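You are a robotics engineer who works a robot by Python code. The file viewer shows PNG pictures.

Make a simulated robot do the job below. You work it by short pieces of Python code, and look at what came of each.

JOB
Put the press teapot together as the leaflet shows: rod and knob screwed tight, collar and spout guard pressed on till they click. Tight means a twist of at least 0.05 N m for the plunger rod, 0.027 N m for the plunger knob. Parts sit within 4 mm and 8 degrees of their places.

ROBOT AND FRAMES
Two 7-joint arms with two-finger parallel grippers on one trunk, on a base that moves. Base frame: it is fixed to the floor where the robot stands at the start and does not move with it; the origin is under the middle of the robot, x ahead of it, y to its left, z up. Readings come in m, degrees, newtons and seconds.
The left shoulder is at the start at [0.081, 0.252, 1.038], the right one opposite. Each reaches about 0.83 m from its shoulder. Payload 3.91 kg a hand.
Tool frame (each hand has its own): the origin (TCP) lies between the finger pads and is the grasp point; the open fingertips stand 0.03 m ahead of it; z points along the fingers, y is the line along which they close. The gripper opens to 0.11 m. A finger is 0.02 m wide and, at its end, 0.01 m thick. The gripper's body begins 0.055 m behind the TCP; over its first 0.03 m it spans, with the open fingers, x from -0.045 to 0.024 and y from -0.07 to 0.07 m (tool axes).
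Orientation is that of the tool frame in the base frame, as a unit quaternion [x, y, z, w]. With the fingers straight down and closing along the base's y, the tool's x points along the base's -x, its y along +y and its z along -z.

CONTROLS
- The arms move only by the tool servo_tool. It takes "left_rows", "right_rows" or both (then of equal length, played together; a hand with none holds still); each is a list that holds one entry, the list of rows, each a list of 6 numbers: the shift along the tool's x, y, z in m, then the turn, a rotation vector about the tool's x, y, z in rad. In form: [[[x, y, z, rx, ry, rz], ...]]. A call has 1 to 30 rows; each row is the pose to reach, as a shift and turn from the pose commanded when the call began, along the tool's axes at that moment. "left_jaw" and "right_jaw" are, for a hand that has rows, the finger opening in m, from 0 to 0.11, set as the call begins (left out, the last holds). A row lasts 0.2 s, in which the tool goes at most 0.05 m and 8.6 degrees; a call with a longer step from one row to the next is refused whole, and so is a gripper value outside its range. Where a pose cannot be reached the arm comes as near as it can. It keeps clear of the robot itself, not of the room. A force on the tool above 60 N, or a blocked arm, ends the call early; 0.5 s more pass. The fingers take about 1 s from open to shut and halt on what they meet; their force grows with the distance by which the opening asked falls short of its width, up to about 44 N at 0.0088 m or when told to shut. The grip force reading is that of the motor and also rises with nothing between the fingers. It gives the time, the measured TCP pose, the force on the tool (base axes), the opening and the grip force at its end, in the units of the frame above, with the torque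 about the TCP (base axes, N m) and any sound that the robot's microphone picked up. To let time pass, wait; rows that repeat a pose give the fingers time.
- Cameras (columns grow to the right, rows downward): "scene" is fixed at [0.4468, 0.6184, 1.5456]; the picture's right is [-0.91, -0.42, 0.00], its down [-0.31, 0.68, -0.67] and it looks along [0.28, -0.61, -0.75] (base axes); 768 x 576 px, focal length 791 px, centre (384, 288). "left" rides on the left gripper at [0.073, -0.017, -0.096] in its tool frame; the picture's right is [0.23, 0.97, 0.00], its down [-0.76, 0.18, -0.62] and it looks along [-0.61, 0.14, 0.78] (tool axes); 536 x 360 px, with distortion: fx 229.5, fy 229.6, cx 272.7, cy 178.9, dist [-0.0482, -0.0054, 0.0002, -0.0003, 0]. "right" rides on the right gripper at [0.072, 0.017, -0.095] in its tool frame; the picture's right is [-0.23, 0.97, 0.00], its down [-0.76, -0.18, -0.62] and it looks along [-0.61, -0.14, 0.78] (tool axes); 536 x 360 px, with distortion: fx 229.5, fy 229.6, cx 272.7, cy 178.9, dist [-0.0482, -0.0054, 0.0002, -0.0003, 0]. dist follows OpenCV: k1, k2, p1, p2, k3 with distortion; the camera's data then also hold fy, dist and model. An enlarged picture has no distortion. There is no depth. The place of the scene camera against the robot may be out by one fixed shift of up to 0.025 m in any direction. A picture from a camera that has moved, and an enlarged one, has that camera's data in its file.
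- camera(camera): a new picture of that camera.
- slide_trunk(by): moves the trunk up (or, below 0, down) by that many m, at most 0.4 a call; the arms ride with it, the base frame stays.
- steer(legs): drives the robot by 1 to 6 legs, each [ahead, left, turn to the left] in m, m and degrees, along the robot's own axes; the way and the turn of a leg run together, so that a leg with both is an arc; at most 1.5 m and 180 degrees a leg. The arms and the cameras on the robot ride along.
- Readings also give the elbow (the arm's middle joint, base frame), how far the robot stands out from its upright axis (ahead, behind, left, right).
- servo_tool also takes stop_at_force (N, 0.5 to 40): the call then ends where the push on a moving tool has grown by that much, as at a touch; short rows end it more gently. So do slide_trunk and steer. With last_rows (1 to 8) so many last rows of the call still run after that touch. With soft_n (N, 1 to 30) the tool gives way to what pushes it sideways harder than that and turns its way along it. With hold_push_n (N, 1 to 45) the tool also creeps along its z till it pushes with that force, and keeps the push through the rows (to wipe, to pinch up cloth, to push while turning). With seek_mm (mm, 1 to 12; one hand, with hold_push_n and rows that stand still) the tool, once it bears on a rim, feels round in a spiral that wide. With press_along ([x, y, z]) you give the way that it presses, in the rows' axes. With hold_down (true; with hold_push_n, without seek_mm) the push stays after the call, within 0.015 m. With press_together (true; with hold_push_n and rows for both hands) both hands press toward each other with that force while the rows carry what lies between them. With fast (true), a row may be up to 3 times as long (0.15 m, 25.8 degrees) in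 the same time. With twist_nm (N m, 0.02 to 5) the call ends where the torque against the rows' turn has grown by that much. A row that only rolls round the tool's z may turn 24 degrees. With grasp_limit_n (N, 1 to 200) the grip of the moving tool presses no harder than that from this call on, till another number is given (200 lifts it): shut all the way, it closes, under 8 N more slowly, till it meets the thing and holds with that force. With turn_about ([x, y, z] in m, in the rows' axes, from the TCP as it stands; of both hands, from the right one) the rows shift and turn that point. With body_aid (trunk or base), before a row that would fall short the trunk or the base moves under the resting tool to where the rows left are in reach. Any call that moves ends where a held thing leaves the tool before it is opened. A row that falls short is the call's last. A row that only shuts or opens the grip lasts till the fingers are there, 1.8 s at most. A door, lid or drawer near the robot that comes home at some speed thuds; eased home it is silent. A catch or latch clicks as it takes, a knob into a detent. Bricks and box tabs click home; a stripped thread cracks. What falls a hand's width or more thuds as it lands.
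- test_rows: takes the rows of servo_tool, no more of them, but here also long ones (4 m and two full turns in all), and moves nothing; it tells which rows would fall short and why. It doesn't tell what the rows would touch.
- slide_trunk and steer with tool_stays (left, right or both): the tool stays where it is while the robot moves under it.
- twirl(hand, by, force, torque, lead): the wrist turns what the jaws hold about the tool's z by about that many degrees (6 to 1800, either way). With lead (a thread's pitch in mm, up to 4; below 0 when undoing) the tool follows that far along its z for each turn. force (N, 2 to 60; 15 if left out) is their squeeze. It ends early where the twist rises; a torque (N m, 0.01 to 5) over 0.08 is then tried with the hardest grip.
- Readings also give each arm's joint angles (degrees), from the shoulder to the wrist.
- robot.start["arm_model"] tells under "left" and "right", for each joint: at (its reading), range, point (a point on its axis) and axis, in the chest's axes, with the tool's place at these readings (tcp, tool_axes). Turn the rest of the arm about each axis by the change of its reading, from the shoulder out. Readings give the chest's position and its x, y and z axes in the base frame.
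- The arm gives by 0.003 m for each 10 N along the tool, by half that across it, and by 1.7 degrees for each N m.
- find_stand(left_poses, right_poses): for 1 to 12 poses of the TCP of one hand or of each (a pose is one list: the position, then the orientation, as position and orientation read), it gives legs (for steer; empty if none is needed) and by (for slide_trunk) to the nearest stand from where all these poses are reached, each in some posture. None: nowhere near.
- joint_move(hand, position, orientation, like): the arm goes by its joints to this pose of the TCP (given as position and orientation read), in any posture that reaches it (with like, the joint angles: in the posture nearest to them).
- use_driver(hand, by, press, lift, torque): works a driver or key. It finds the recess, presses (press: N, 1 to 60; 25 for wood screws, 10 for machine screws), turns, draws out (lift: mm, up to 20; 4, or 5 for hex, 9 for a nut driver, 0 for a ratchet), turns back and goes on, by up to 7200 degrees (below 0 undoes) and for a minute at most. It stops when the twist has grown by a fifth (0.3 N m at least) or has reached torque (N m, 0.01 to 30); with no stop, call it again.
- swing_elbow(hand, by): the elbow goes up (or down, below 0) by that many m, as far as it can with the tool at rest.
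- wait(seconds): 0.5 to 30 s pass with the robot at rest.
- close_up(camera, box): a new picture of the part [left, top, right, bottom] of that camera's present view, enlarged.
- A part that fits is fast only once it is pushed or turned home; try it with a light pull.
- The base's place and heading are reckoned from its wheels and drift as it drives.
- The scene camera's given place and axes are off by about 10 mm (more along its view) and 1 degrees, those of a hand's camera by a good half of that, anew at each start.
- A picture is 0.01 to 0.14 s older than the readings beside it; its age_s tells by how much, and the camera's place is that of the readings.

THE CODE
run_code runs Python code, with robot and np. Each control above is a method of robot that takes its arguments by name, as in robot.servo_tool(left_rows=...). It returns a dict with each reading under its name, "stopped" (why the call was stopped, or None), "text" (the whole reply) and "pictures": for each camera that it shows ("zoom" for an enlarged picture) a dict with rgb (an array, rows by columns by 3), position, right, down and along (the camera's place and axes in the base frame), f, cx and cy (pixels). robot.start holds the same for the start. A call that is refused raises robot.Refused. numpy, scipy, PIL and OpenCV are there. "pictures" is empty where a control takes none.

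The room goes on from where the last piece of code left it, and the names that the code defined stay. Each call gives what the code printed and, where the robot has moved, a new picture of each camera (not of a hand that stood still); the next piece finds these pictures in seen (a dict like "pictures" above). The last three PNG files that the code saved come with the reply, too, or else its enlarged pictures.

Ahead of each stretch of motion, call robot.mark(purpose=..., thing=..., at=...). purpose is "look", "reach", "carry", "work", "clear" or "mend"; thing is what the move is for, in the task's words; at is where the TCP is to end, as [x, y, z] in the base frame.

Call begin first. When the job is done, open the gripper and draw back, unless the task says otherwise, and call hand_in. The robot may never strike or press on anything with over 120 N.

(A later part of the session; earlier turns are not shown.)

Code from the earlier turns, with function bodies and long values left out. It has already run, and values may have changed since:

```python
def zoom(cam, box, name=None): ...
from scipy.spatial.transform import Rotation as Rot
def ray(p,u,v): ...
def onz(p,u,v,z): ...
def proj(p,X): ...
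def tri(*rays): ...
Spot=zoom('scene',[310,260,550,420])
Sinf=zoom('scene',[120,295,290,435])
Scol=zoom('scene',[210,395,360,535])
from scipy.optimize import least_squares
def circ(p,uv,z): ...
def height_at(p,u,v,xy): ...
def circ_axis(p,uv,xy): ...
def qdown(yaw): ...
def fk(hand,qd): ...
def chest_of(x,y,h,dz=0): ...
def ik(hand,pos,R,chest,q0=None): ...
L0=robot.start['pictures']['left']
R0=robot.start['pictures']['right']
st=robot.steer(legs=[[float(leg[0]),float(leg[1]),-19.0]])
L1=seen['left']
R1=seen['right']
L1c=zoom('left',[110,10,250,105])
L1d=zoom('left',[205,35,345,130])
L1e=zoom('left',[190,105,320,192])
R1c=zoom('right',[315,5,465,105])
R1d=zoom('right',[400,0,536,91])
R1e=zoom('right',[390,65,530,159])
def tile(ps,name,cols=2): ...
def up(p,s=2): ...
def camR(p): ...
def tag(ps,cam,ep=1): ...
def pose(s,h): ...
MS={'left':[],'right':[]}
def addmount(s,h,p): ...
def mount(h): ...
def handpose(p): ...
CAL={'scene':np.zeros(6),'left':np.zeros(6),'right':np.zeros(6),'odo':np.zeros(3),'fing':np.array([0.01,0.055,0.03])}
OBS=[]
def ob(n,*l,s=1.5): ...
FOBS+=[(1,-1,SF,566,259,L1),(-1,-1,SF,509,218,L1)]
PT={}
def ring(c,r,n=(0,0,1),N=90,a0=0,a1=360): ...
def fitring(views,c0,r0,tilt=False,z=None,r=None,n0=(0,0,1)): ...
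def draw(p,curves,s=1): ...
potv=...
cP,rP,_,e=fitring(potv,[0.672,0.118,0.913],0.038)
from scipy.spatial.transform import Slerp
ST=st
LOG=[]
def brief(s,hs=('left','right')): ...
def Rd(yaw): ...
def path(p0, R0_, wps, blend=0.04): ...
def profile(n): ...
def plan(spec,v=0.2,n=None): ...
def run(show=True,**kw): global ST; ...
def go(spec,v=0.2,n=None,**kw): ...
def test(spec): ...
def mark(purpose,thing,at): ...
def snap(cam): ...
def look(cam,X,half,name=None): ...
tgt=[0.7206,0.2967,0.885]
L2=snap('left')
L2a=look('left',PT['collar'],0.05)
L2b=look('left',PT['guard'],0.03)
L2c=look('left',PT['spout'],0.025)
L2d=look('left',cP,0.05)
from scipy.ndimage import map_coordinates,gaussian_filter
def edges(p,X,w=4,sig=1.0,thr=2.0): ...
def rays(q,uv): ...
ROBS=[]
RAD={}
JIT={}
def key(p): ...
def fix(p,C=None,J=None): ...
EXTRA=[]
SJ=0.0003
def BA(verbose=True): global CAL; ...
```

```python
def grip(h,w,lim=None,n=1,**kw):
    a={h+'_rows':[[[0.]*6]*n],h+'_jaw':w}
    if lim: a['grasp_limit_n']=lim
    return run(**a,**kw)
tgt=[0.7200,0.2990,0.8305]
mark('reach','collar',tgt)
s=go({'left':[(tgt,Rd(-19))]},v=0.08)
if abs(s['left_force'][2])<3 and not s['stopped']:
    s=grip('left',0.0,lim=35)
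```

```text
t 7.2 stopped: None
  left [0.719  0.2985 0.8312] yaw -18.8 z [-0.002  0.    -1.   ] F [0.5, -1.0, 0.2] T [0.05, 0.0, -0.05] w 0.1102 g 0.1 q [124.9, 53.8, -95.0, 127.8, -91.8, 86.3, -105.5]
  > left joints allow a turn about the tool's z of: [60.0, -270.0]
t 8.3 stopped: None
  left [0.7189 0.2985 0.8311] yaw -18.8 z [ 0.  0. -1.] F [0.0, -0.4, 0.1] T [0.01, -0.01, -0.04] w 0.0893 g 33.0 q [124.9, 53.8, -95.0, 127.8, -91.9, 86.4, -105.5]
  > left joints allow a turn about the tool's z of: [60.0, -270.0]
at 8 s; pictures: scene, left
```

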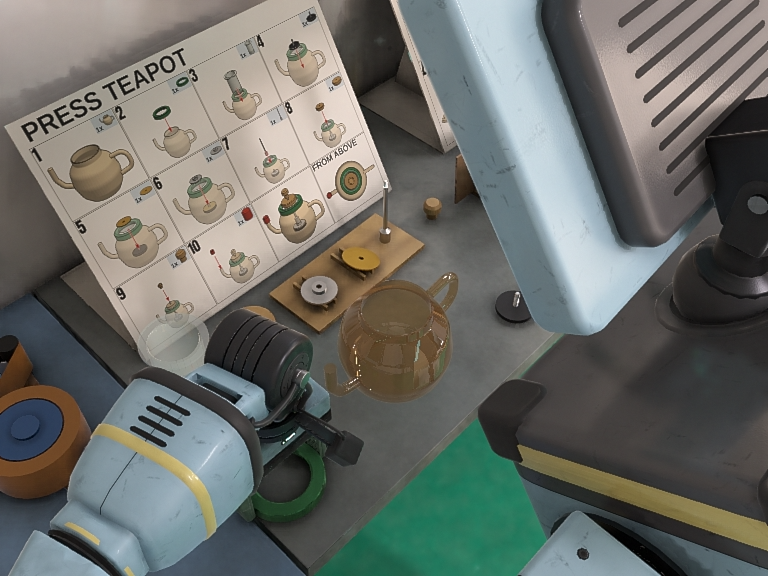

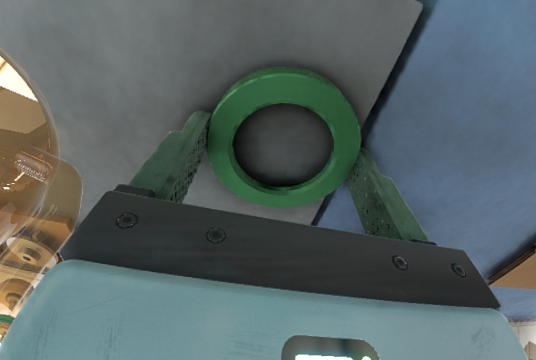

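```python
L3=snap('left');addmount(ST,'left',L3);print(MS['left'][-1][0])
print('cam shift',handpose(L3)[0]-handpose(L2)[0], Rot.from_matrix(L3['R']@L2['R'].T).as_rotvec(degrees=True), Rot.from_matrix(L2['R']@L1['R'].T).as_rotvec(degrees=True))
for m in MS['left']:print(Rot.from_matrix(m[1]@mount('left')[1].T).as_rotvec(degrees=True))
L3a=look('left',PT['collar'],0.042);S3a=look('scene',PT['collar'],0.05)
def autoring(ps,c,r,ws=(6,3,2),arcs=None,n=(0,0,1),**kw):
    c=np.array(c,float)
    for w in ws:
        vs=[]
        for i,p in enumerate(ps):
            A=(arcs[i] if arcs and arcs[i] else [(0,360)])
            E=[edges(p,ring(c,r,n,N=max(5,int((a1-a0)/4)),a0=a0,a1=a1),w) for a0,a1 in A]
            vs.append((p,np.concatenate([e for e in E if len(e)])))
        c,r,n,e=fitring(vs,c,r,n0=n,**kw)
    return c,r,n,e,vs
c,r,n,e,vs=autoring([L3a],PT['collar'],RAD['collar'],ws=(4,3,2),z=PT['collar'][2]);print(c,r,e)
tile([draw(L3a,[ring(PT['collar'],RAD['collar']),ring(c,r)]),draw(S3a,[ring(PT['collar'],RAD['collar'])])],'a.png')
print(robot.camera(camera='left')['pictures']['left']['position'],robot.camera(camera='left')['pictures']['left']['position'],LOG[-2]['pictures'].get('left',{}).get('position'))
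```

```text
[ 0.0718 -0.0166 -0.0941]
cam shift [-0.0021  0.0007 -0.0556] [0.0111 0.0483 0.4665] [ 0.145  -0.0445  0.0187]
[-0.1213  0.0998 -0.0132]
[ 0.1333 -0.0911  0.0155]
[-0.0182 -0.0854 -0.0034]
[0.0062 0.0768 0.001 ]
[0.7192 0.2982 0.8121] 0.031924750151727195 0.05152846210970674
[0.6456 0.3059 0.9252] [0.6456 0.3059 0.9252] None
at 8 s; pictures: a.png
```

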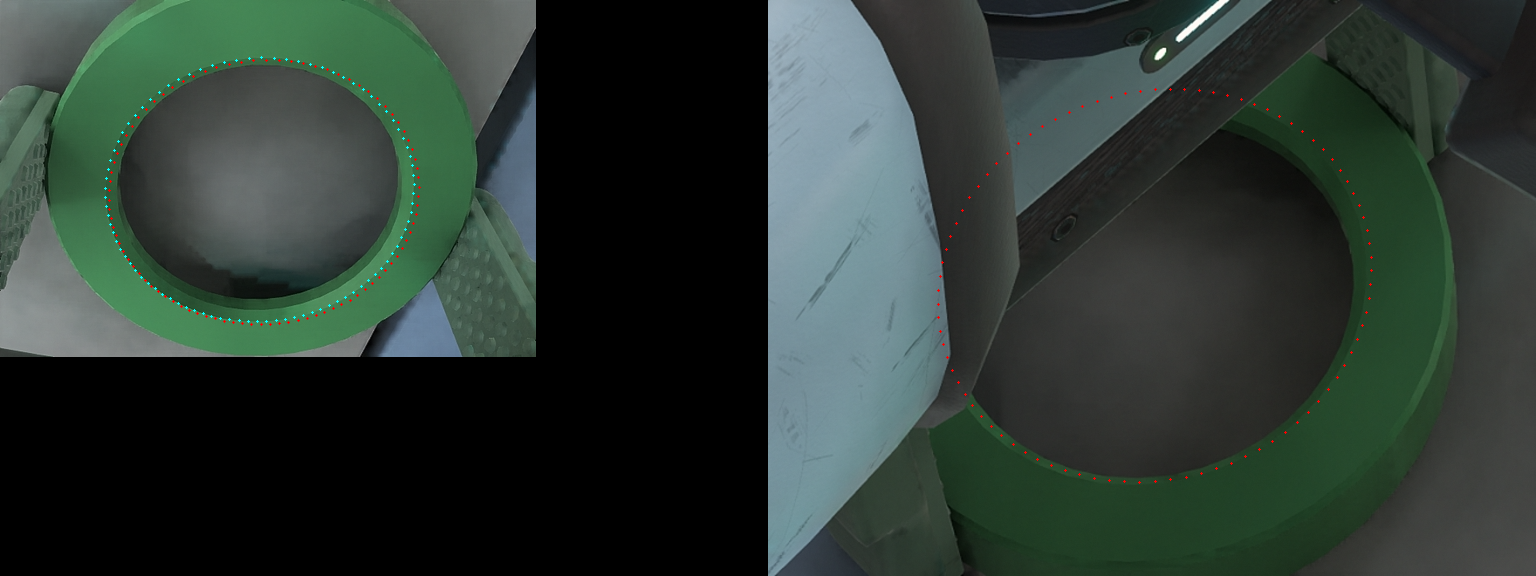

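```python
cP,rP,_,e=fitring(potv,[0.672,0.118,0.913],0.038);print(cP,rP,e)
tgt=[cP[0],cP[1],0.957]
w={'left':[([0.7195,0.2985,0.985],Rd(-19),0.05),([cP[0],cP[1],0.985],Rd(-40),0.025),(tgt,Rd(-40))]}
test(w)
mark('carry','collar',[cP[0],cP[1],0.935])
s=go(w)
```

```text
[0.6733 0.1179 0.9125] 0.03831951527777449 0.7494833522575726
every row is in reach
t 11.5 stopped: None
  left [0.6742 0.1174 0.9563] yaw -39.9 z [ 0.005 -0.004 -1.   ] F [0.0, 0.0, 0.0] T [0.02, 0.0, 0.01] w 0.0893 g 32.6 q [137.5, 19.7, -86.0, 107.5, -75.3, 94.0, -111.8]
  > left joints allow a turn about the tool's z of: [60.0, -300.0]
at 12 s; pictures: scene, left
```

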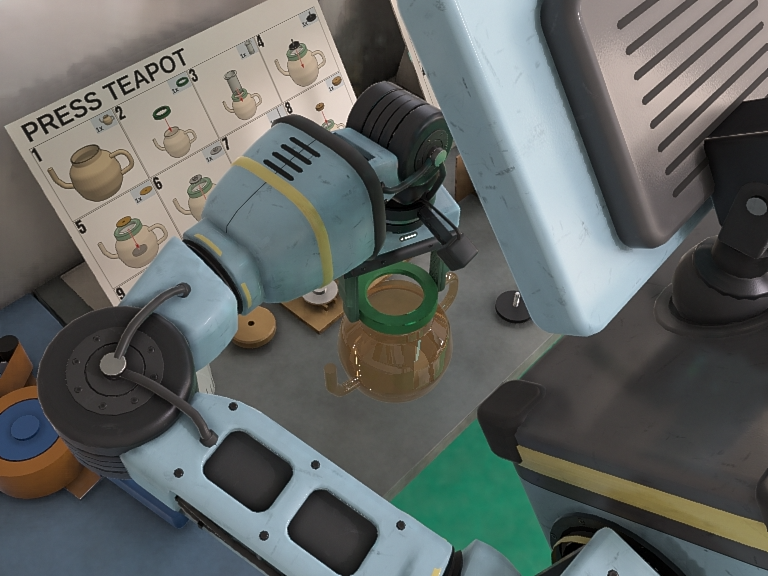

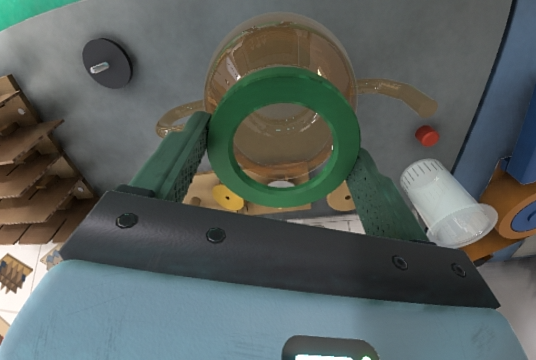

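```python
L4=snap('left');addmount(ST,'left',L4);print(MS['left'][-1][0])
L4a=look('left',PT['studtop'],0.025);L4b=look('left',PT['guard'],0.025);L4c=look('left',PT['spout'],0.015);L4d=look('left',PT['meshhole'],0.03);L4e=look('left',PT['lid'],0.03)
L4f=look('left',[0.876,0.245,0.87],0.05)
tile([L4a,L4b,L4c,L4d,L4e,L4f],'a.png')
for p,n in((L4a,'studtop'),(L4b,'guard'),(L4c,'spout'),(L4d,'meshhole'),(L4e,'lid')):print(n,proj(fix(p),PT[n]),p['f'])
cc=pose(ST,'left')[0]-[0,0,0.0185]
S4=look('scene',cP+[0,0,0.012],0.055);R4=look('right',cP+[0,0,0.012],0.055)
tile([draw(S4,[ring(cc,0.0321),ring(cP,0.04)]),draw(R4,[ring(cc,0.0321),ring(cP,0.04)],1.5)],'b.png')
tile([draw(Spot,[ring(cP,0.04,N=40)],3)[230:1000,400:1300]],'c.png',1)
```

```text
[ 0.0749 -0.016  -0.0958]
studtop [[278.6976 193.2271]] 1367.8
guard [[260.4754 185.7634]] 2224.2
spout [[258.3578 191.1243]] 1905.6
meshhole [[271.3234 173.0035]] 2613.4
lid [[258.8703 173.66  ]] 2540.8
at 12 s; pictures: a.png, b.png, c.png
```

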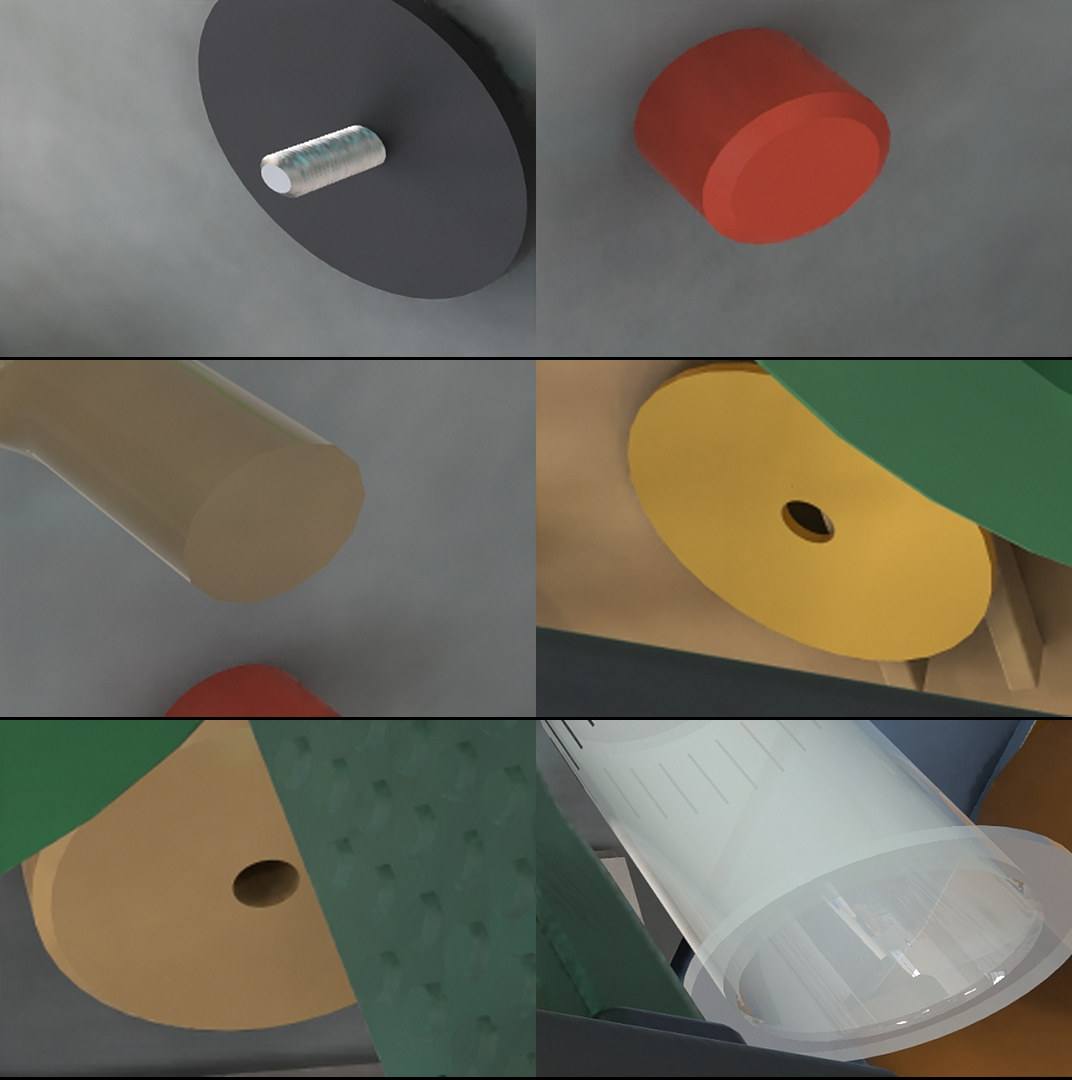

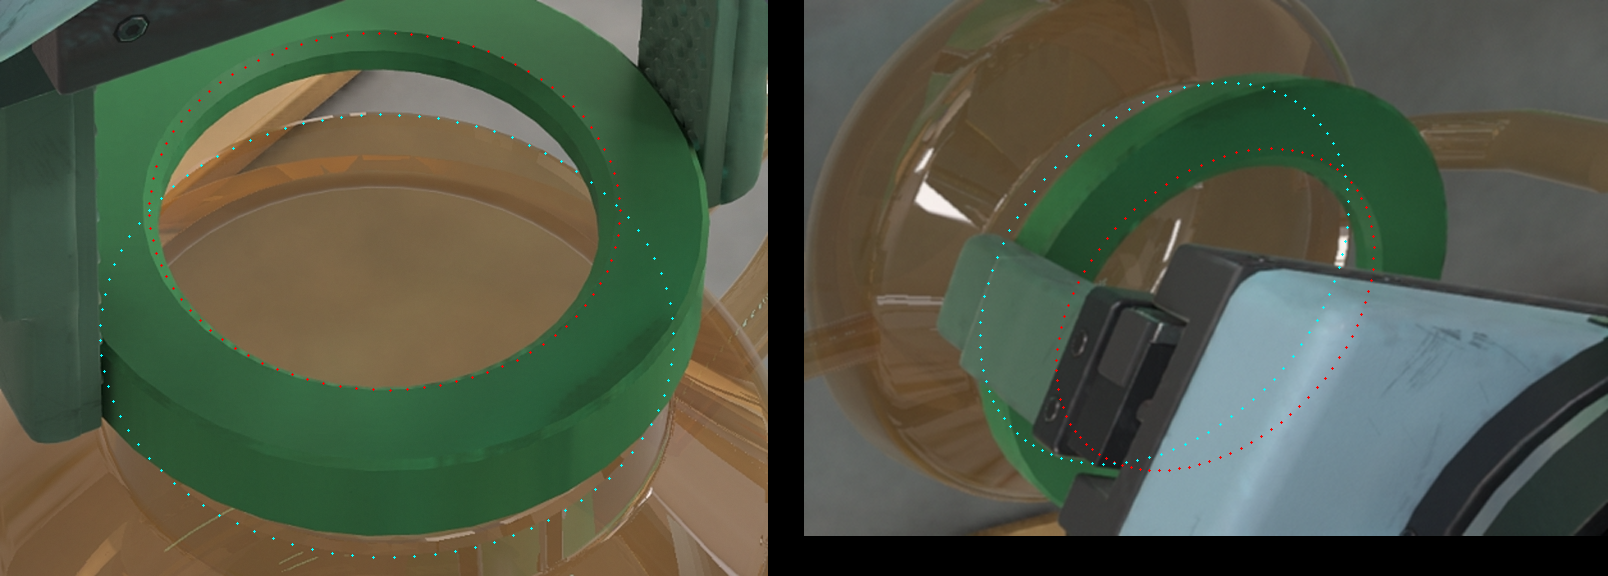

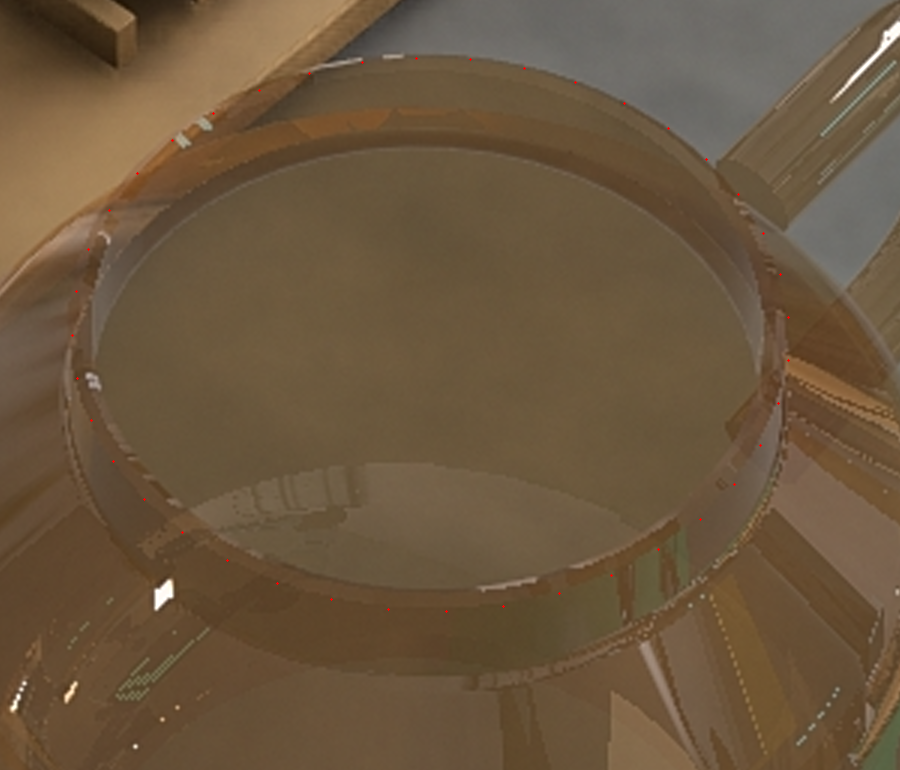

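```python
TCPR={}
def reg(s,p): TCPR[key(p)]=pose(s,p['cam'])[0]
reg(robot.start,L0);reg(robot.start,R0);reg(st,L1);reg(st,R1);reg(LOG[0],L2);reg(LOG[2],L3);reg(LOG[3],L4);reg(ST,R4)
def mount(h):
    m=np.mean([x[0] for x in MS['left']]+[x[0]*[1,-1,1] for x in MS['right']],0)
    return (m if h=='left' else m*[1,-1,1]),Rot.from_matrix([x[1] for x in MS[h]]).mean().as_matrix()
def snap(cam):
    p=robot.camera(camera=cam)['pictures'][cam]; tag([p],cam)
    if cam!='scene' and key(p) not in TCPR: reg(ST,p); addmount(ST,cam,p)
    return p
JIT.clear()
def fix(p,C=None,J=None):
    C=C or CAL; J=JIT if J is None else J; c=C[p['cam']]; R=p['R']; k=key(p)
    j=J.get(k)
    if j is None: j=np.r_[(TCPR[k]-handpose(p)[0])/2,0,0,0] if k in TCPR else np.zeros(6)
    R=Rot.from_rotvec(j[3:]).as_matrix()@R
    pos=p['position']+R@c[:3]+j[:3]; R=R@Rot.from_rotvec(c[3:]).as_matrix()
    if p['ep']==0:
        Rz=Rot.from_euler('z',C['odo'][2]).as_matrix(); pos=Rz@pos+np.r_[C['odo'][:2],0]; R=Rz@R
    q=dict(p); q['position']=pos; q['right'],q['down'],q['along']=R.T; return q
def truehand(p,J=None,M=None):
    J=JIT if J is None else J; k=key(p); j=J.get(k)
    if j is None: j=np.r_[(TCPR[k]-handpose(p)[0])/2,0,0,0]
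    mt,mR=M or mount(p['cam']); R=Rot.from_rotvec(j[3:]).as_matrix()@p['R']@mR.T; return p['position']+j[:3]-R@mt,R
from scipy.sparse import lil_matrix
def BA(verbose=True,only=None):
    global CAL
    names=sorted({o[0] for o in OBS}|{o[0] for o in ROBS}); rn=sorted({o[0] for o in ROBS})
    kp={key(o[1]):o[1] for o in OBS+ROBS if o[1]['cam']!='scene'}; ks=sorted(kp); M={h:mount(h) for h in('left','right')}
    for n in names:
        if n not in PT: PT[n]=tri(*[ray(fix(o[1]),o[2],o[3]) for o in OBS if o[0]==n])[0]
    x0=np.r_[CAL['scene'],CAL['left'],CAL['right'],CAL['odo'],CAL['fing'],np.concatenate([PT[n] for n in names]),[RAD[n] for n in rn],np.concatenate([JIT.get(k,np.zeros(6)) for k in ks])]
    i1=24+3*len(names);i2=i1+len(rn)
    def un(x): return {'scene':x[:6],'left':x[6:12],'right':x[12:18],'odo':x[18:21],'fing':x[21:24]},dict(zip(names,x[24:i1].reshape(-1,3))),dict(zip(rn,x[i1:i2])),dict(zip(ks,x[i2:].reshape(-1,6)))
    def f(x,parts=False):
        C,P,Ra,J=un(x); cache={}
        def fx(p):
            k=key(p)
            if k not in cache: q=fix(p,C,J); cache[k]={a:q[a] for a in('position','right','down','along')}
            return {**p,**cache[k]}
        H={k:truehand(kp[k],J,M[k[0]]) for k in ks}
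        r=[(proj(fx(p),P[n])[0]-(u,v))/s for n,p,u,v,s in OBS]
        for (sx,sy,p,u,v,h) in FOBS:
            t,R=H[key(h)]; r.append((proj(fx(p),t+R@(C['fing']*[sx,sy,1]))[0]-(u,v))/3)
        for n,p,uv,s in ROBS:
            o,D=rays(fx(p),uv); t=(P[n][2]-o[2])/D[:,2]; r.append((np.linalg.norm(o+t[:,None]*D-P[n],axis=1)-Ra[n])*p['f']/t/s*np.sqrt(min(1,6/len(uv))))
        if parts: return r
        r+=[(x[i2:].reshape(-1,6)/[.0006,.0006,.0006,.002,.002,.002]).ravel(),C['scene'][:3]/0.02,C['scene'][3:]/0.02,C['left'][:3]/0.006,C['left'][3:]/0.012,C['right'][:3]/0.006,C['right'][3:]/0.012,C['odo']/[0.005,0.005,0.01],(C['fing']-[0.01,0.055,0.03])/[0.002,0.0004,0.001]]
        r+=[(H[k][0]-TCPR[k])/0.0006 for k in ks]
        r+=[np.atleast_1d(e(P,H)) for e in EXTRA]
        return np.concatenate(r)
    s=least_squares(f,x0,x_scale=0.001,loss='soft_l1',f_scale=2,max_nfev=12,ftol=1e-4)
    CAL,P,Ra,J=un(s.x);PT.update(P);RAD.update(Ra);JIT.update(J)
    sd=np.sqrt(np.diag(np.linalg.pinv(s.jac.T@s.jac))); Cs,Ps,_,_=un(sd)
    if verbose:
        for k in CAL: print(k,CAL[k],Cs[k])
        for k in P:
            if only is None or k in only: print(k,P[k],Ps[k],round(Ra[k],4) if k in Ra else '')
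        print('jit rms',np.sqrt((s.x[i2:].reshape(-1,6)**2).mean(0)))
        for o,r in zip(OBS+[(f'f{o[0]}{o[1]}',o[2]) for o in FOBS]+ROBS,f(s.x,True)):
            if np.linalg.norm(r)>2.2: print('  big',o[0],o[1]['cam'],o[1]['position'],np.linalg.norm(r).round(1))
OBS[:]=[o for o in OBS if o[0]!='trayB']
ob('studtop',(L4a,276.5,179));ob('guard',(L4b,269,172));ob('spout',(L4c,272,163),s=2);ob('meshhole',(L4d,272,161.5));ob('lid',(L4e,266,163.5))
c,r,n,e,vs=autoring([S4],cc,0.0321,ws=(5,3,2),z=cc[2],arcs=[[(215,400)]]);print('collar in scene',c,r,e)
PT['col4']=c;RAD['col4']=r;ROBS.append(('col4',S4,np.r_[vs[0][1],[[380,390],[380,390],[380,390]]],1.5))
L4g=look('left',cc,0.045)
c,r,n,e,vs=autoring([L4g],truehand(L4)[0]-[0,0,0.0185],0.0321,ws=(4,3,2),z=cc[2]);print('collar in left',c,r,e);ROBS.append(('col4',L4g,vs[0][1],1))
c,r,n,e,vs=autoring([R4],cc,0.0321,ws=(3,2),z=cc[2],r=None,arcs=[[(80,200)]]) if False else (c,r,n,e,vs)
cl,rl,_,el,vl=autoring([L2a],PT['collar'],RAD['collar'],ws=(3,2),z=PT['collar'][2]);ROBS[0]=('collar',L2a,vl[0][1],1)
BA()
print(truehand(L4)[0])
cP,rP,_,e=fitring(potv,[0.672,0.118,0.913],0.038);print(cP,rP,e)
L4h=look('left',[cP[0],cP[1],0.86],0.075)
tile([draw(L1c,[ring(cP,0.04,N=40)],2),draw(R1c,[ring(cP,0.04,N=40)],2),draw(L4h,[ring(cP,0.04,N=40)],2),draw(S4,[ring(PT['col4'],RAD['col4']),ring(cP,0.04)])],'a.png')
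```

```text
collar in scene [0.6752 0.1174 0.9378] 0.03213894020412875 0.039689876398484036
collar in left [0.6737 0.1184 0.9378] 0.03225827494736537 0.07526326366635167
scene [-0.0075 -0.0219 -0.008  -0.0156 -0.0027 -0.0072] [0.002  0.002  0.0019 0.0024 0.0025 0.002 ]
left [-0.0067  0.0025  0.0011  0.0025  0.0049 -0.0114] [0.0004 0.0007 0.0013 0.0027 0.0025 0.0018]
right [-0.0054 -0.0073 -0.0109  0.0093  0.0028  0.0047] [0.0005 0.0008 0.0013 0.003  0.0027 0.0019]
odo [ 0.0038 -0.     -0.0013] [0.0014 0.0025 0.0035]
fing [0.0094 0.055  0.0302] [0.0001 0.0004 0.001 ]
basetop [ 0.5751 -0.0302  0.8052] [0.0009 0.001  0.0019] 
col4 [0.6743 0.1182 0.9388] [0.0007 0.0005 0.0015] 0.0322
collar [0.7193 0.2985 0.8122] [0.0009 0.0005 0.0018] 0.0322
guard [0.8035 0.2561 0.8172] [0.001  0.0006 0.0016] 
knob [ 0.7347 -0.1409  0.8237] [0.0013 0.0016 0.0023] 
leafR [ 0.8059 -0.1633  0.8018] [0.0015 0.0015 0.0022] 
lid [0.8524 0.1421 0.817 ] [0.0011 0.0007 0.0017] 
meshhole [ 0.7812 -0.0132  0.8142] [0.0011 0.0009 0.0018] 
rodtop [ 0.7709 -0.0659  0.9076] [0.0011 0.0011 0.0018] 
spiraltop [0.804  0.0592 0.8224] [0.0011 0.0008 0.0017] 
spout [0.7029 0.2136 0.9056] [0.0007 0.0004 0.0015] 
studtop [ 0.5754 -0.031   0.8277] [0.0008 0.0008 0.0017] 
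trayC [ 0.7195 -0.0797  0.8045] [0.0011 0.0013 0.0021] 
trayD [ 0.8044 -0.1056  0.805 ] [0.0014 0.0015 0.0023] 
jit rms [0.0004 0.0004 0.0004 0.0007 0.0006 0.0004]
[0.6739 0.1182 0.9567]
[0.6727 0.118  0.9124] 0.03824853318905014 0.9166311737434444
at 12 s; pictures: none, as the robot has not moved
```

View /workdir/runs/start0/a.png

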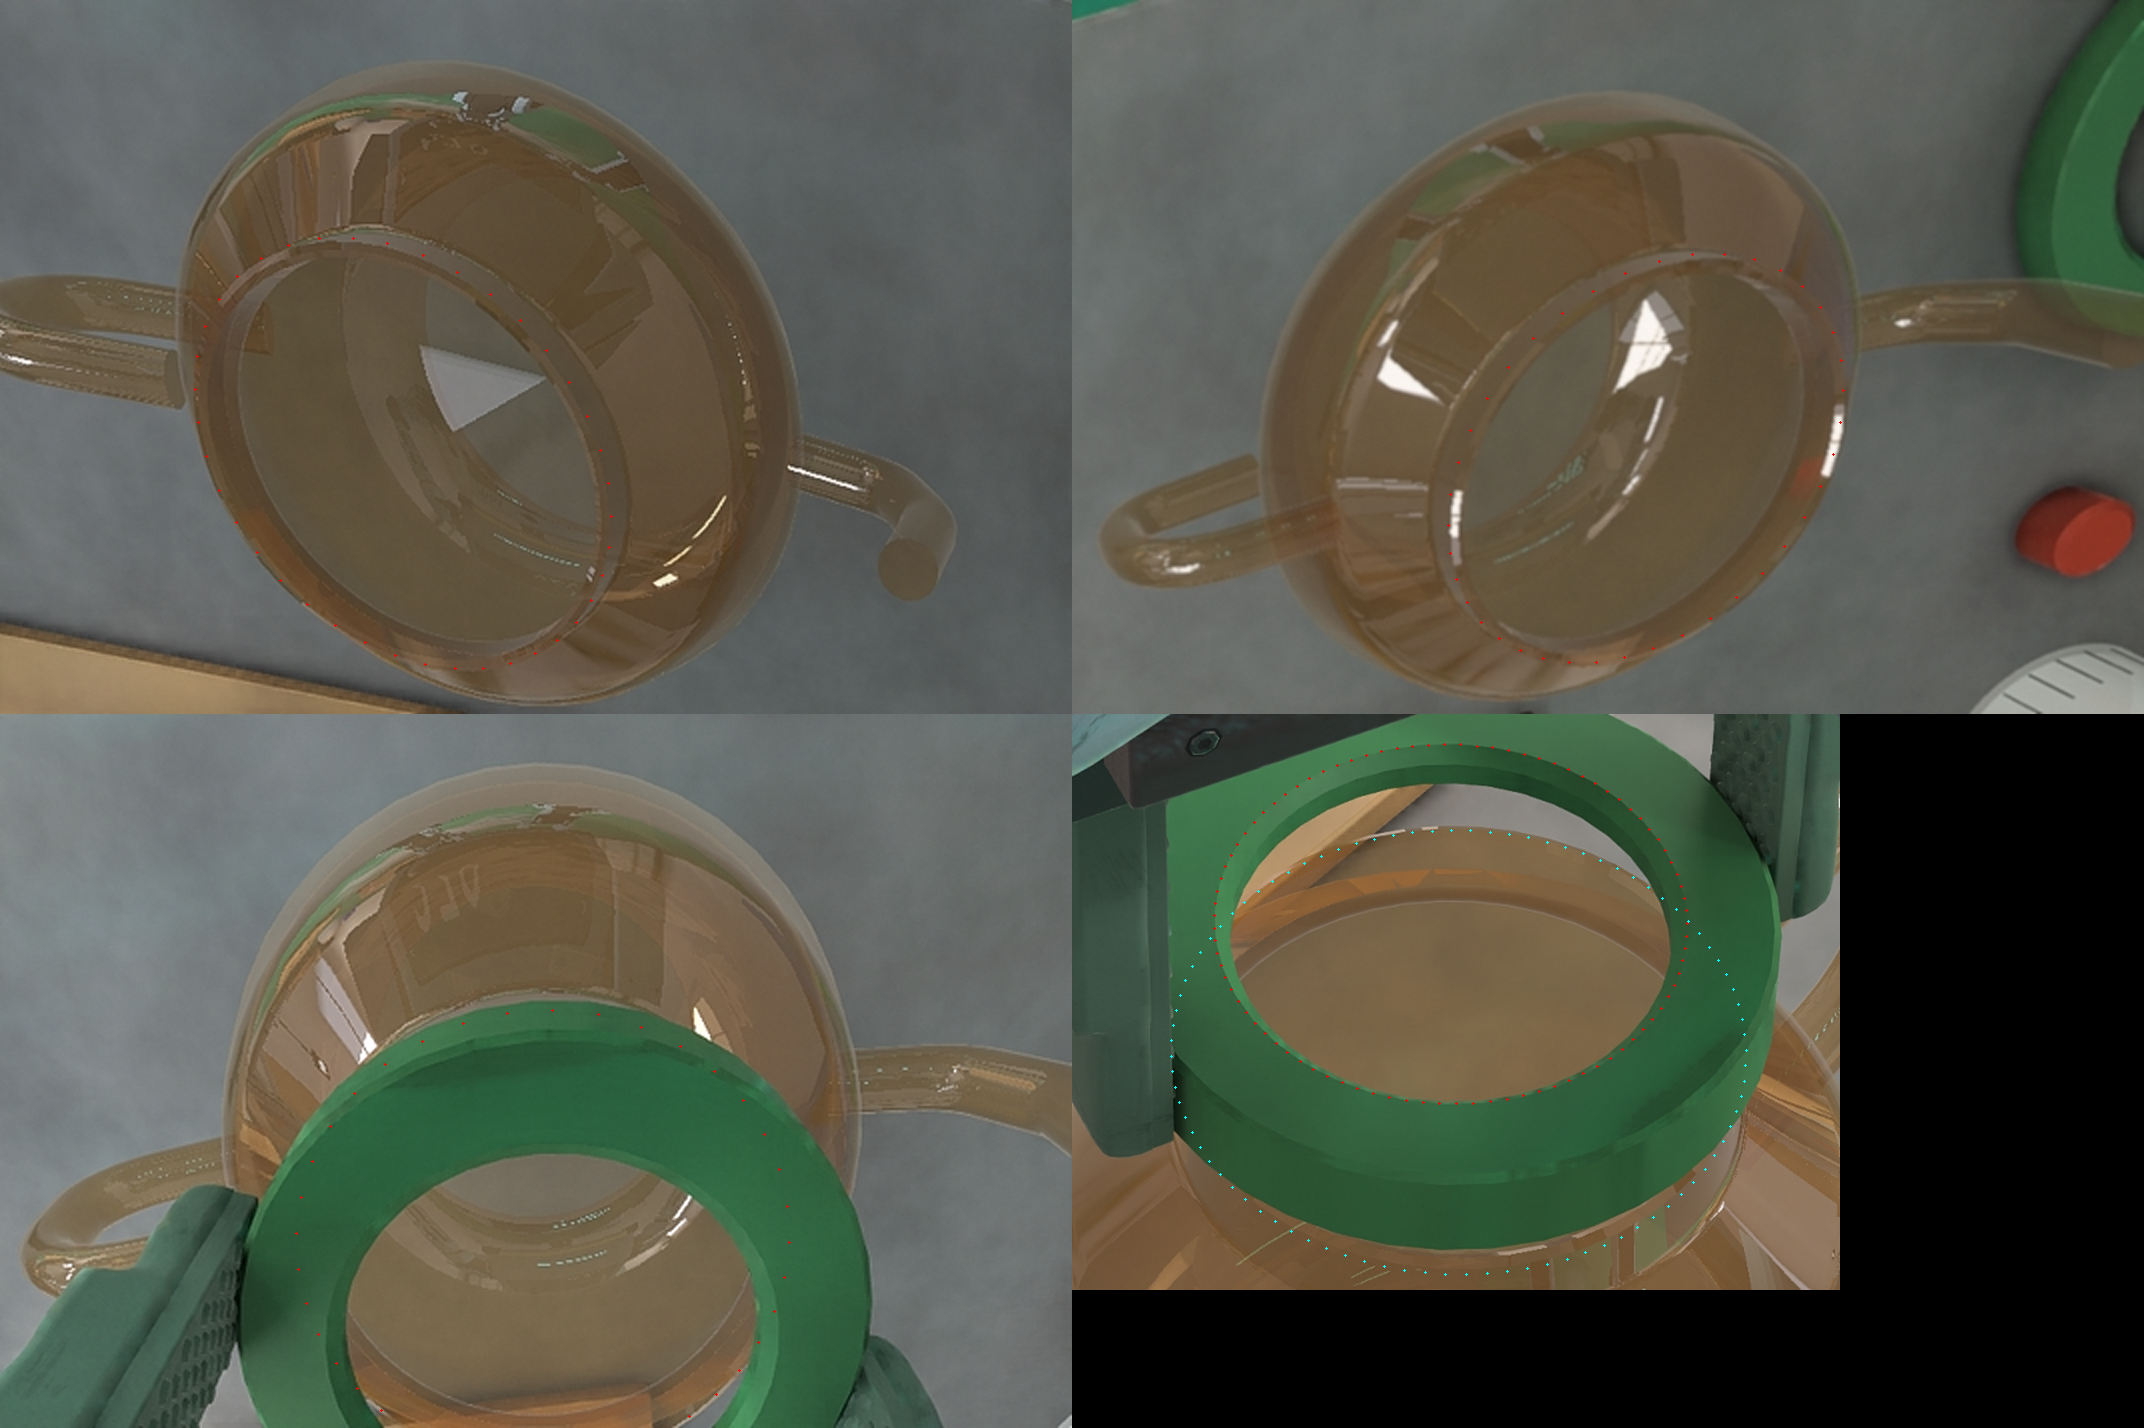

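```python
h2=lambda l,ox=0,oy=0,s=2:[((u-ox+.5)/s-.5,(v-oy+.5)/s-.5) for u,v in l]
nv=[(L1c,h2([(238,390),(260,470),(330,565),(400,620),(480,640)])),(R1c,h2([(1803,385),(1790,470),(1730,560),(1650,622),(1570,640)],1072)),(L4h,h2([(358,1330),(420,1385),(540,1416),(650,1398),(740,1338)],0,714)),(S4,[(380,186),(250,204),(165,258),(500,205),(590,265)]),(Spot,h2([(415,147),(97,360),(760,365),(150,250),(700,240)],-400,-230,3))]
c,r,n,e=fitring(nv,cP,0.038);print(c,r,e)
def ridge(p,X,w=3,sig=0.8):
    q=fix(p); uv=proj(q,X); tn=np.gradient(uv,axis=0); nrm=np.c_[tn[:,1],-tn[:,0]]; nrm/=np.linalg.norm(nrm,axis=1)[:,None]
    im=gaussian_filter(p['rgb'][...,2].astype(float),sig); H,W=im.shape; ts=np.arange(-w-2,w+2.01,0.25); out=[]
    for a,nv_ in zip(uv,nrm):
        P=a+ts[:,None]*nv_
        if P.min()<1 or P[:,0].max()>W-2 or P[:,1].max()>H-2: continue
        v=map_coordinates(im,[P[:,1],P[:,0]],order=3,prefilter=False); g=v[8:-8]-np.maximum(v[:-16],v[16:]); k=np.argmax(g)
        if g[k]>2: out.append(P[k+8])
    return np.array(out)
for it in range(2):
    vs=[]
    for p,_ in nv:
        d=c-fix(p)['position'];a=np.degrees(np.arctan2(d[1],d[0]));hw=40 if p is L4h or p is S4 else 80
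        E=ridge(p,ring(c,r,N=50,a0=a-hw,a1=a+hw))
        if len(E): vs.append((p,E))
    c,r,n,e=fitring(vs,c,r);print(c,r,e,[len(v[1]) for v in vs])
PT['neck']=c;RAD['neck']=r
for p,E in vs: ROBS.append(('neck',p,E,1.5))
print('offset',c-PT['col4'])
```

```text
[0.6729 0.1192 0.9003] 0.03862052538918357 0.547725849154794
[0.6731 0.1183 0.898 ] 0.03881079043032411 0.19076037700964388 [26, 11, 32, 45, 43]
[0.6731 0.1182 0.898 ] 0.03880281588743658 0.17563455096055586 [23, 25, 45, 50, 46]
offset [-0.0012  0.     -0.0408]
at 12 s; pictures: none, as the robot has not moved
```

```python
def rel(h,shifts,rots=None,**kw):
    t,R=pose(ST,h)
    rows=[[float(x) for x in np.r_[R.T@np.array(d,float),(R.T@np.array(rots[i],float) if rots is not None else np.zeros(3))]] for i,d in enumerate(shifts)]
    return run(**{h+'_rows':[rows]},**kw)
mark('carry','collar',[0.673,0.118,0.936])
s=rel('left',[[-0.0008,0,-0.004],[-0.0012,0,-0.008]]+[[-0.0012,0,-z] for z in np.arange(0.0105,0.0235,0.002)],stop_at_force=5)
```

```text
t 13.9 stopped: stopped in row 9 (left hand): the force on the tool changed by as much as was asked; the commanded pose now lies on the row's line, as far along as the tool got
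  left [0.672  0.12   0.9364] yaw -39.8 z [ 0.003 -0.003 -1.   ] F [0.6, 0.7, -1.2] T [0.01, 0.03, 0.01] w 0.0893 g 33.0 q [135.7, 20.0, -87.2, 108.9, -77.4, 92.7, -111.1]
  > left joints allow a turn about the tool's z of: [60.0, -300.0]
  > heard: snap
  > stopped in row 9 (left hand): the force on the tool changed by as much as was asked; the commanded pose now lies on the row's line, as far along as the tool got
at 14 s; pictures: scene, left
```

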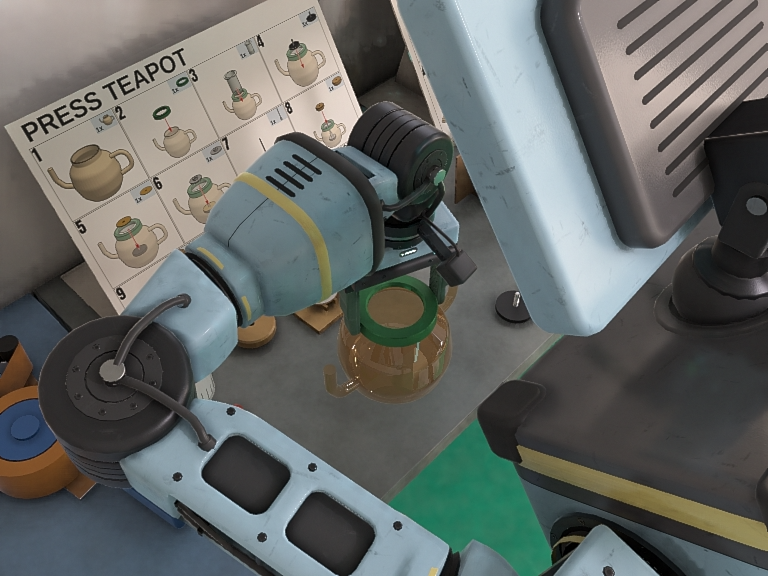

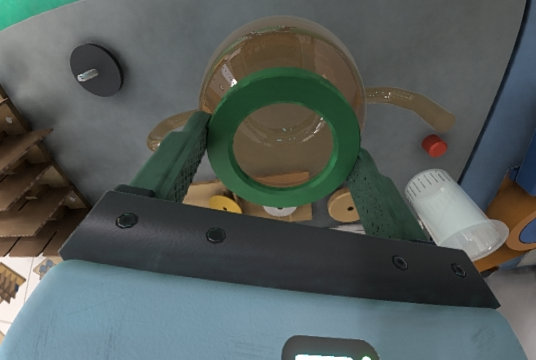

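```python
mark('work','collar',[0.673,0.118,0.9355])
s=rel('left',[[0,0,-0.002],[0,0,-0.004],[0,0,-0.004],[0,0,-0.004]])
S5=look('scene',cP,0.055)
s=rel('left',[[0,0,0.0025],[0,0,0.005],[0,0,0.005],[0,0,0.005]])
S6=look('scene',cP,0.055)
for p in (S5,S6):
    c,r,n,e,vs=autoring([p],[0.6731,0.1182,0.9185],0.0322,ws=(6,3,2),z=0.9185,arcs=[[(215,400)]]);print(c,r,e)
tile([S5,S6],'a.png')
```

```text
t 14.7 stopped: None
  left [0.6722 0.1199 0.9363] yaw -39.8 z [ 0.002 -0.005 -1.   ] F [0.9, -0.6, 6.0] T [0.09, 0.11, -0.01] w 0.0893 g 32.0 q [135.6, 20.0, -87.1, 108.8, -77.4, 92.7, -111.2]
  > left joints allow a turn about the tool's z of: [60.0, -300.0]
t 15.6 stopped: None
  left [0.6717 0.1183 0.9374] yaw -39.8 z [ 0.003 -0.003 -1.   ] F [0.4, 0.9, -4.1] T [0.02, 0.04, 0.02] w 0.0893 g 32.9 q [135.7, 19.8, -87.0, 108.9, -77.4, 92.8, -111.0]
  > left joints allow a turn about the tool's z of: [60.0, -300.0]
[0.6733 0.1188 0.9185] 0.032146015099343596 0.03619018982371075
[0.6728 0.1174 0.9185] 0.03215830008486403 0.04043103132489456
at 16 s; pictures: scene, a.png
```

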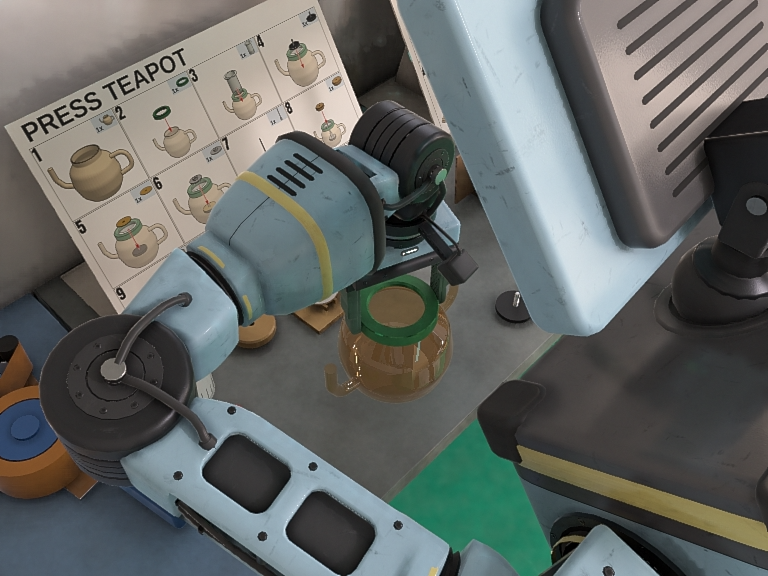

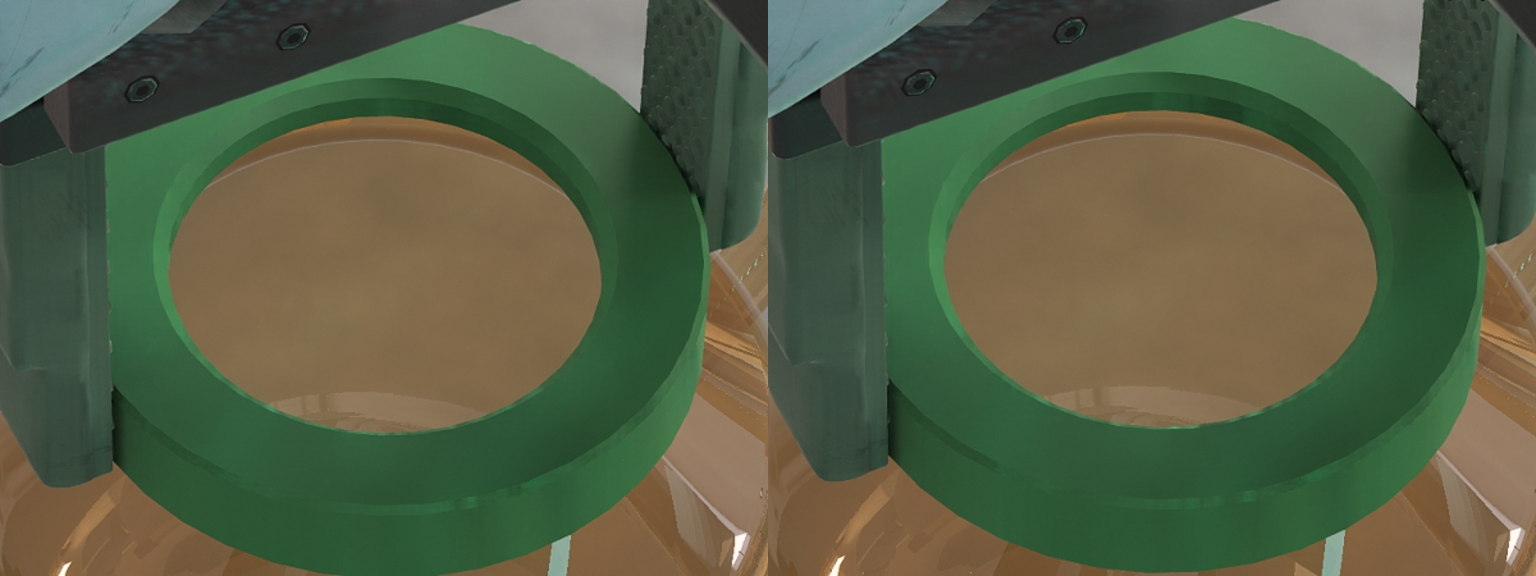

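```python
fv=[(Sinf,[(107,210),(140,278),(340,268),(400,175),(370,107),(140,130)]),(L1e,[(237,258),(393,275),(320,336)]),(R1e,[(457,215),(330,319),(430,186),(400,293)])]
c,r,n,e=fitring(fv,[0.876,0.245,0.89],0.037);print(c,r,e)
cF,rF,n,e,vs=autoring([Sinf,L1e,R1e,L4f],c,r,ws=(3,2));print(cF,rF,e)
cb,rb,_,e=fitring([(Sinf,[(218,440),(250,472),(305,483),(370,463),(410,428),(425,385)])],[0.876,0.245,0.798],0.029,z=0.798);print(cb,rb)
tile([draw(p,[ring(cF,rF,N=40),ring([cF[0],cF[1],0.798],rb,N=40)])[:500,:536] for p in (Sinf,L1e,R1e,L4f)],'a.png')
```

```text
[0.8728 0.2468 0.8975] 0.03722272311636646 0.27964693402120905
[0.8729 0.2468 0.8974] 0.037119627695351265 0.29071835835482035
[0.8759 0.2454 0.798 ] 0.029832571492852924
at 16 s; pictures: a.png
```

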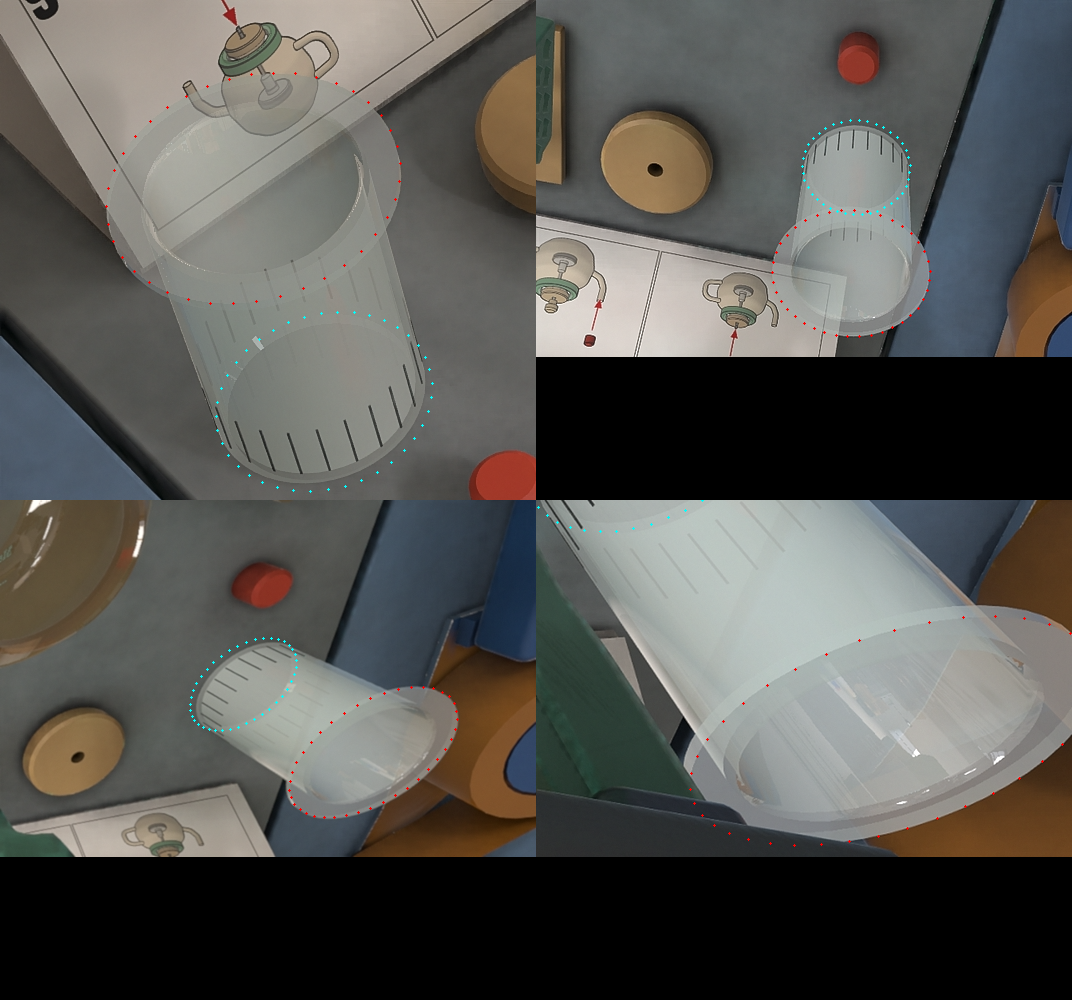

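```python
mark('clear','collar',[0.673,0.118,0.975])
s=rel('left',[[0,0,-0.002]],show=False)
s=grip('left',0.102,show=False)
mark('reach','infuser',[0.873,0.2468,0.924])
s=go({'left':[([0.673,0.118,0.985],Rd(-40),0.025),([0.873,0.2468,0.985],Rd(-19),0.03),([0.873,0.2468,0.950],Rd(-19))]})
```

```text
t 19.5 stopped: None
  left [0.8738 0.247  0.9508] yaw -19.1 z [-0.002  0.002 -1.   ] F [0.9, 1.1, -0.3] T [-0.01, -0.02, 0.0] w 0.102 g 0.0 q [135.4, 37.2, -89.5, 85.9, -81.1, 98.2, -130.5]
  > left joints allow a turn about the tool's z of: [40.0, -320.0]
at 20 s; pictures: scene, left
```

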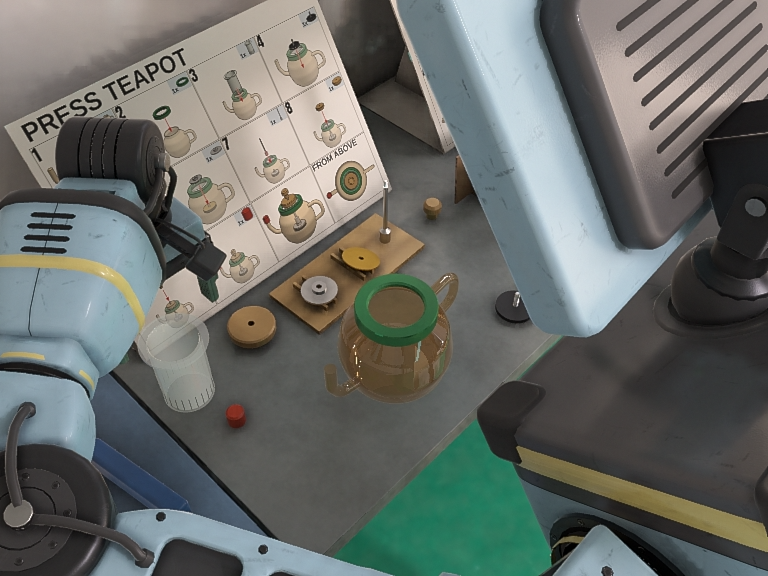

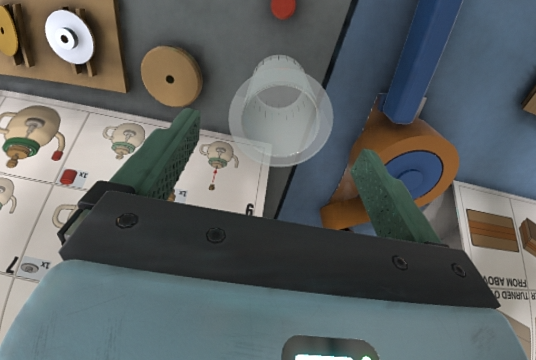

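```python
L5=snap('left')
L5a=zoom('left',[215,45,345,175]);tag([L5a],'left')
L5b=look('left',PT['lid'],0.035);L5c=look('left',PT['spiraltop'],0.03);L5d=look('left',PT['guard'],0.02)
tile([L5a,L5b,L5c,L5d],'a.png')
for p,n in((L5b,'lid'),(L5c,'spiraltop'),(L5d,'guard')):print(n,proj(fix(p),PT[n]),p['f'])
S7=look('scene',cF,0.042,'b.png')
S8=look('scene',[0.673,0.118,0.918],0.05);R8=look('right',[0.673,0.118,0.918],0.05)
c,r,n,e,vs=autoring([S8,R8],[0.6731,0.1182,0.918],0.0322,ws=(5,3,2),arcs=[[(215,400)],[(-50,130)]]);print(c,r,e);vs8=vs;cC=c
tile([draw(S8,[ring(c,r)]),draw(R8,[ring(c,r)],1.4)],'c.png')
```

```text
lid [[268.8847 198.1645]] 1019.1
spiraltop [[286.5811 203.0209]] 876.3
guard [[269.0615  60.4386]] 2251.5
[0.6733 0.1172 0.9174] 0.03221123487613887 0.07538991028291364
at 20 s; pictures: a.png, b.png, c.png
```

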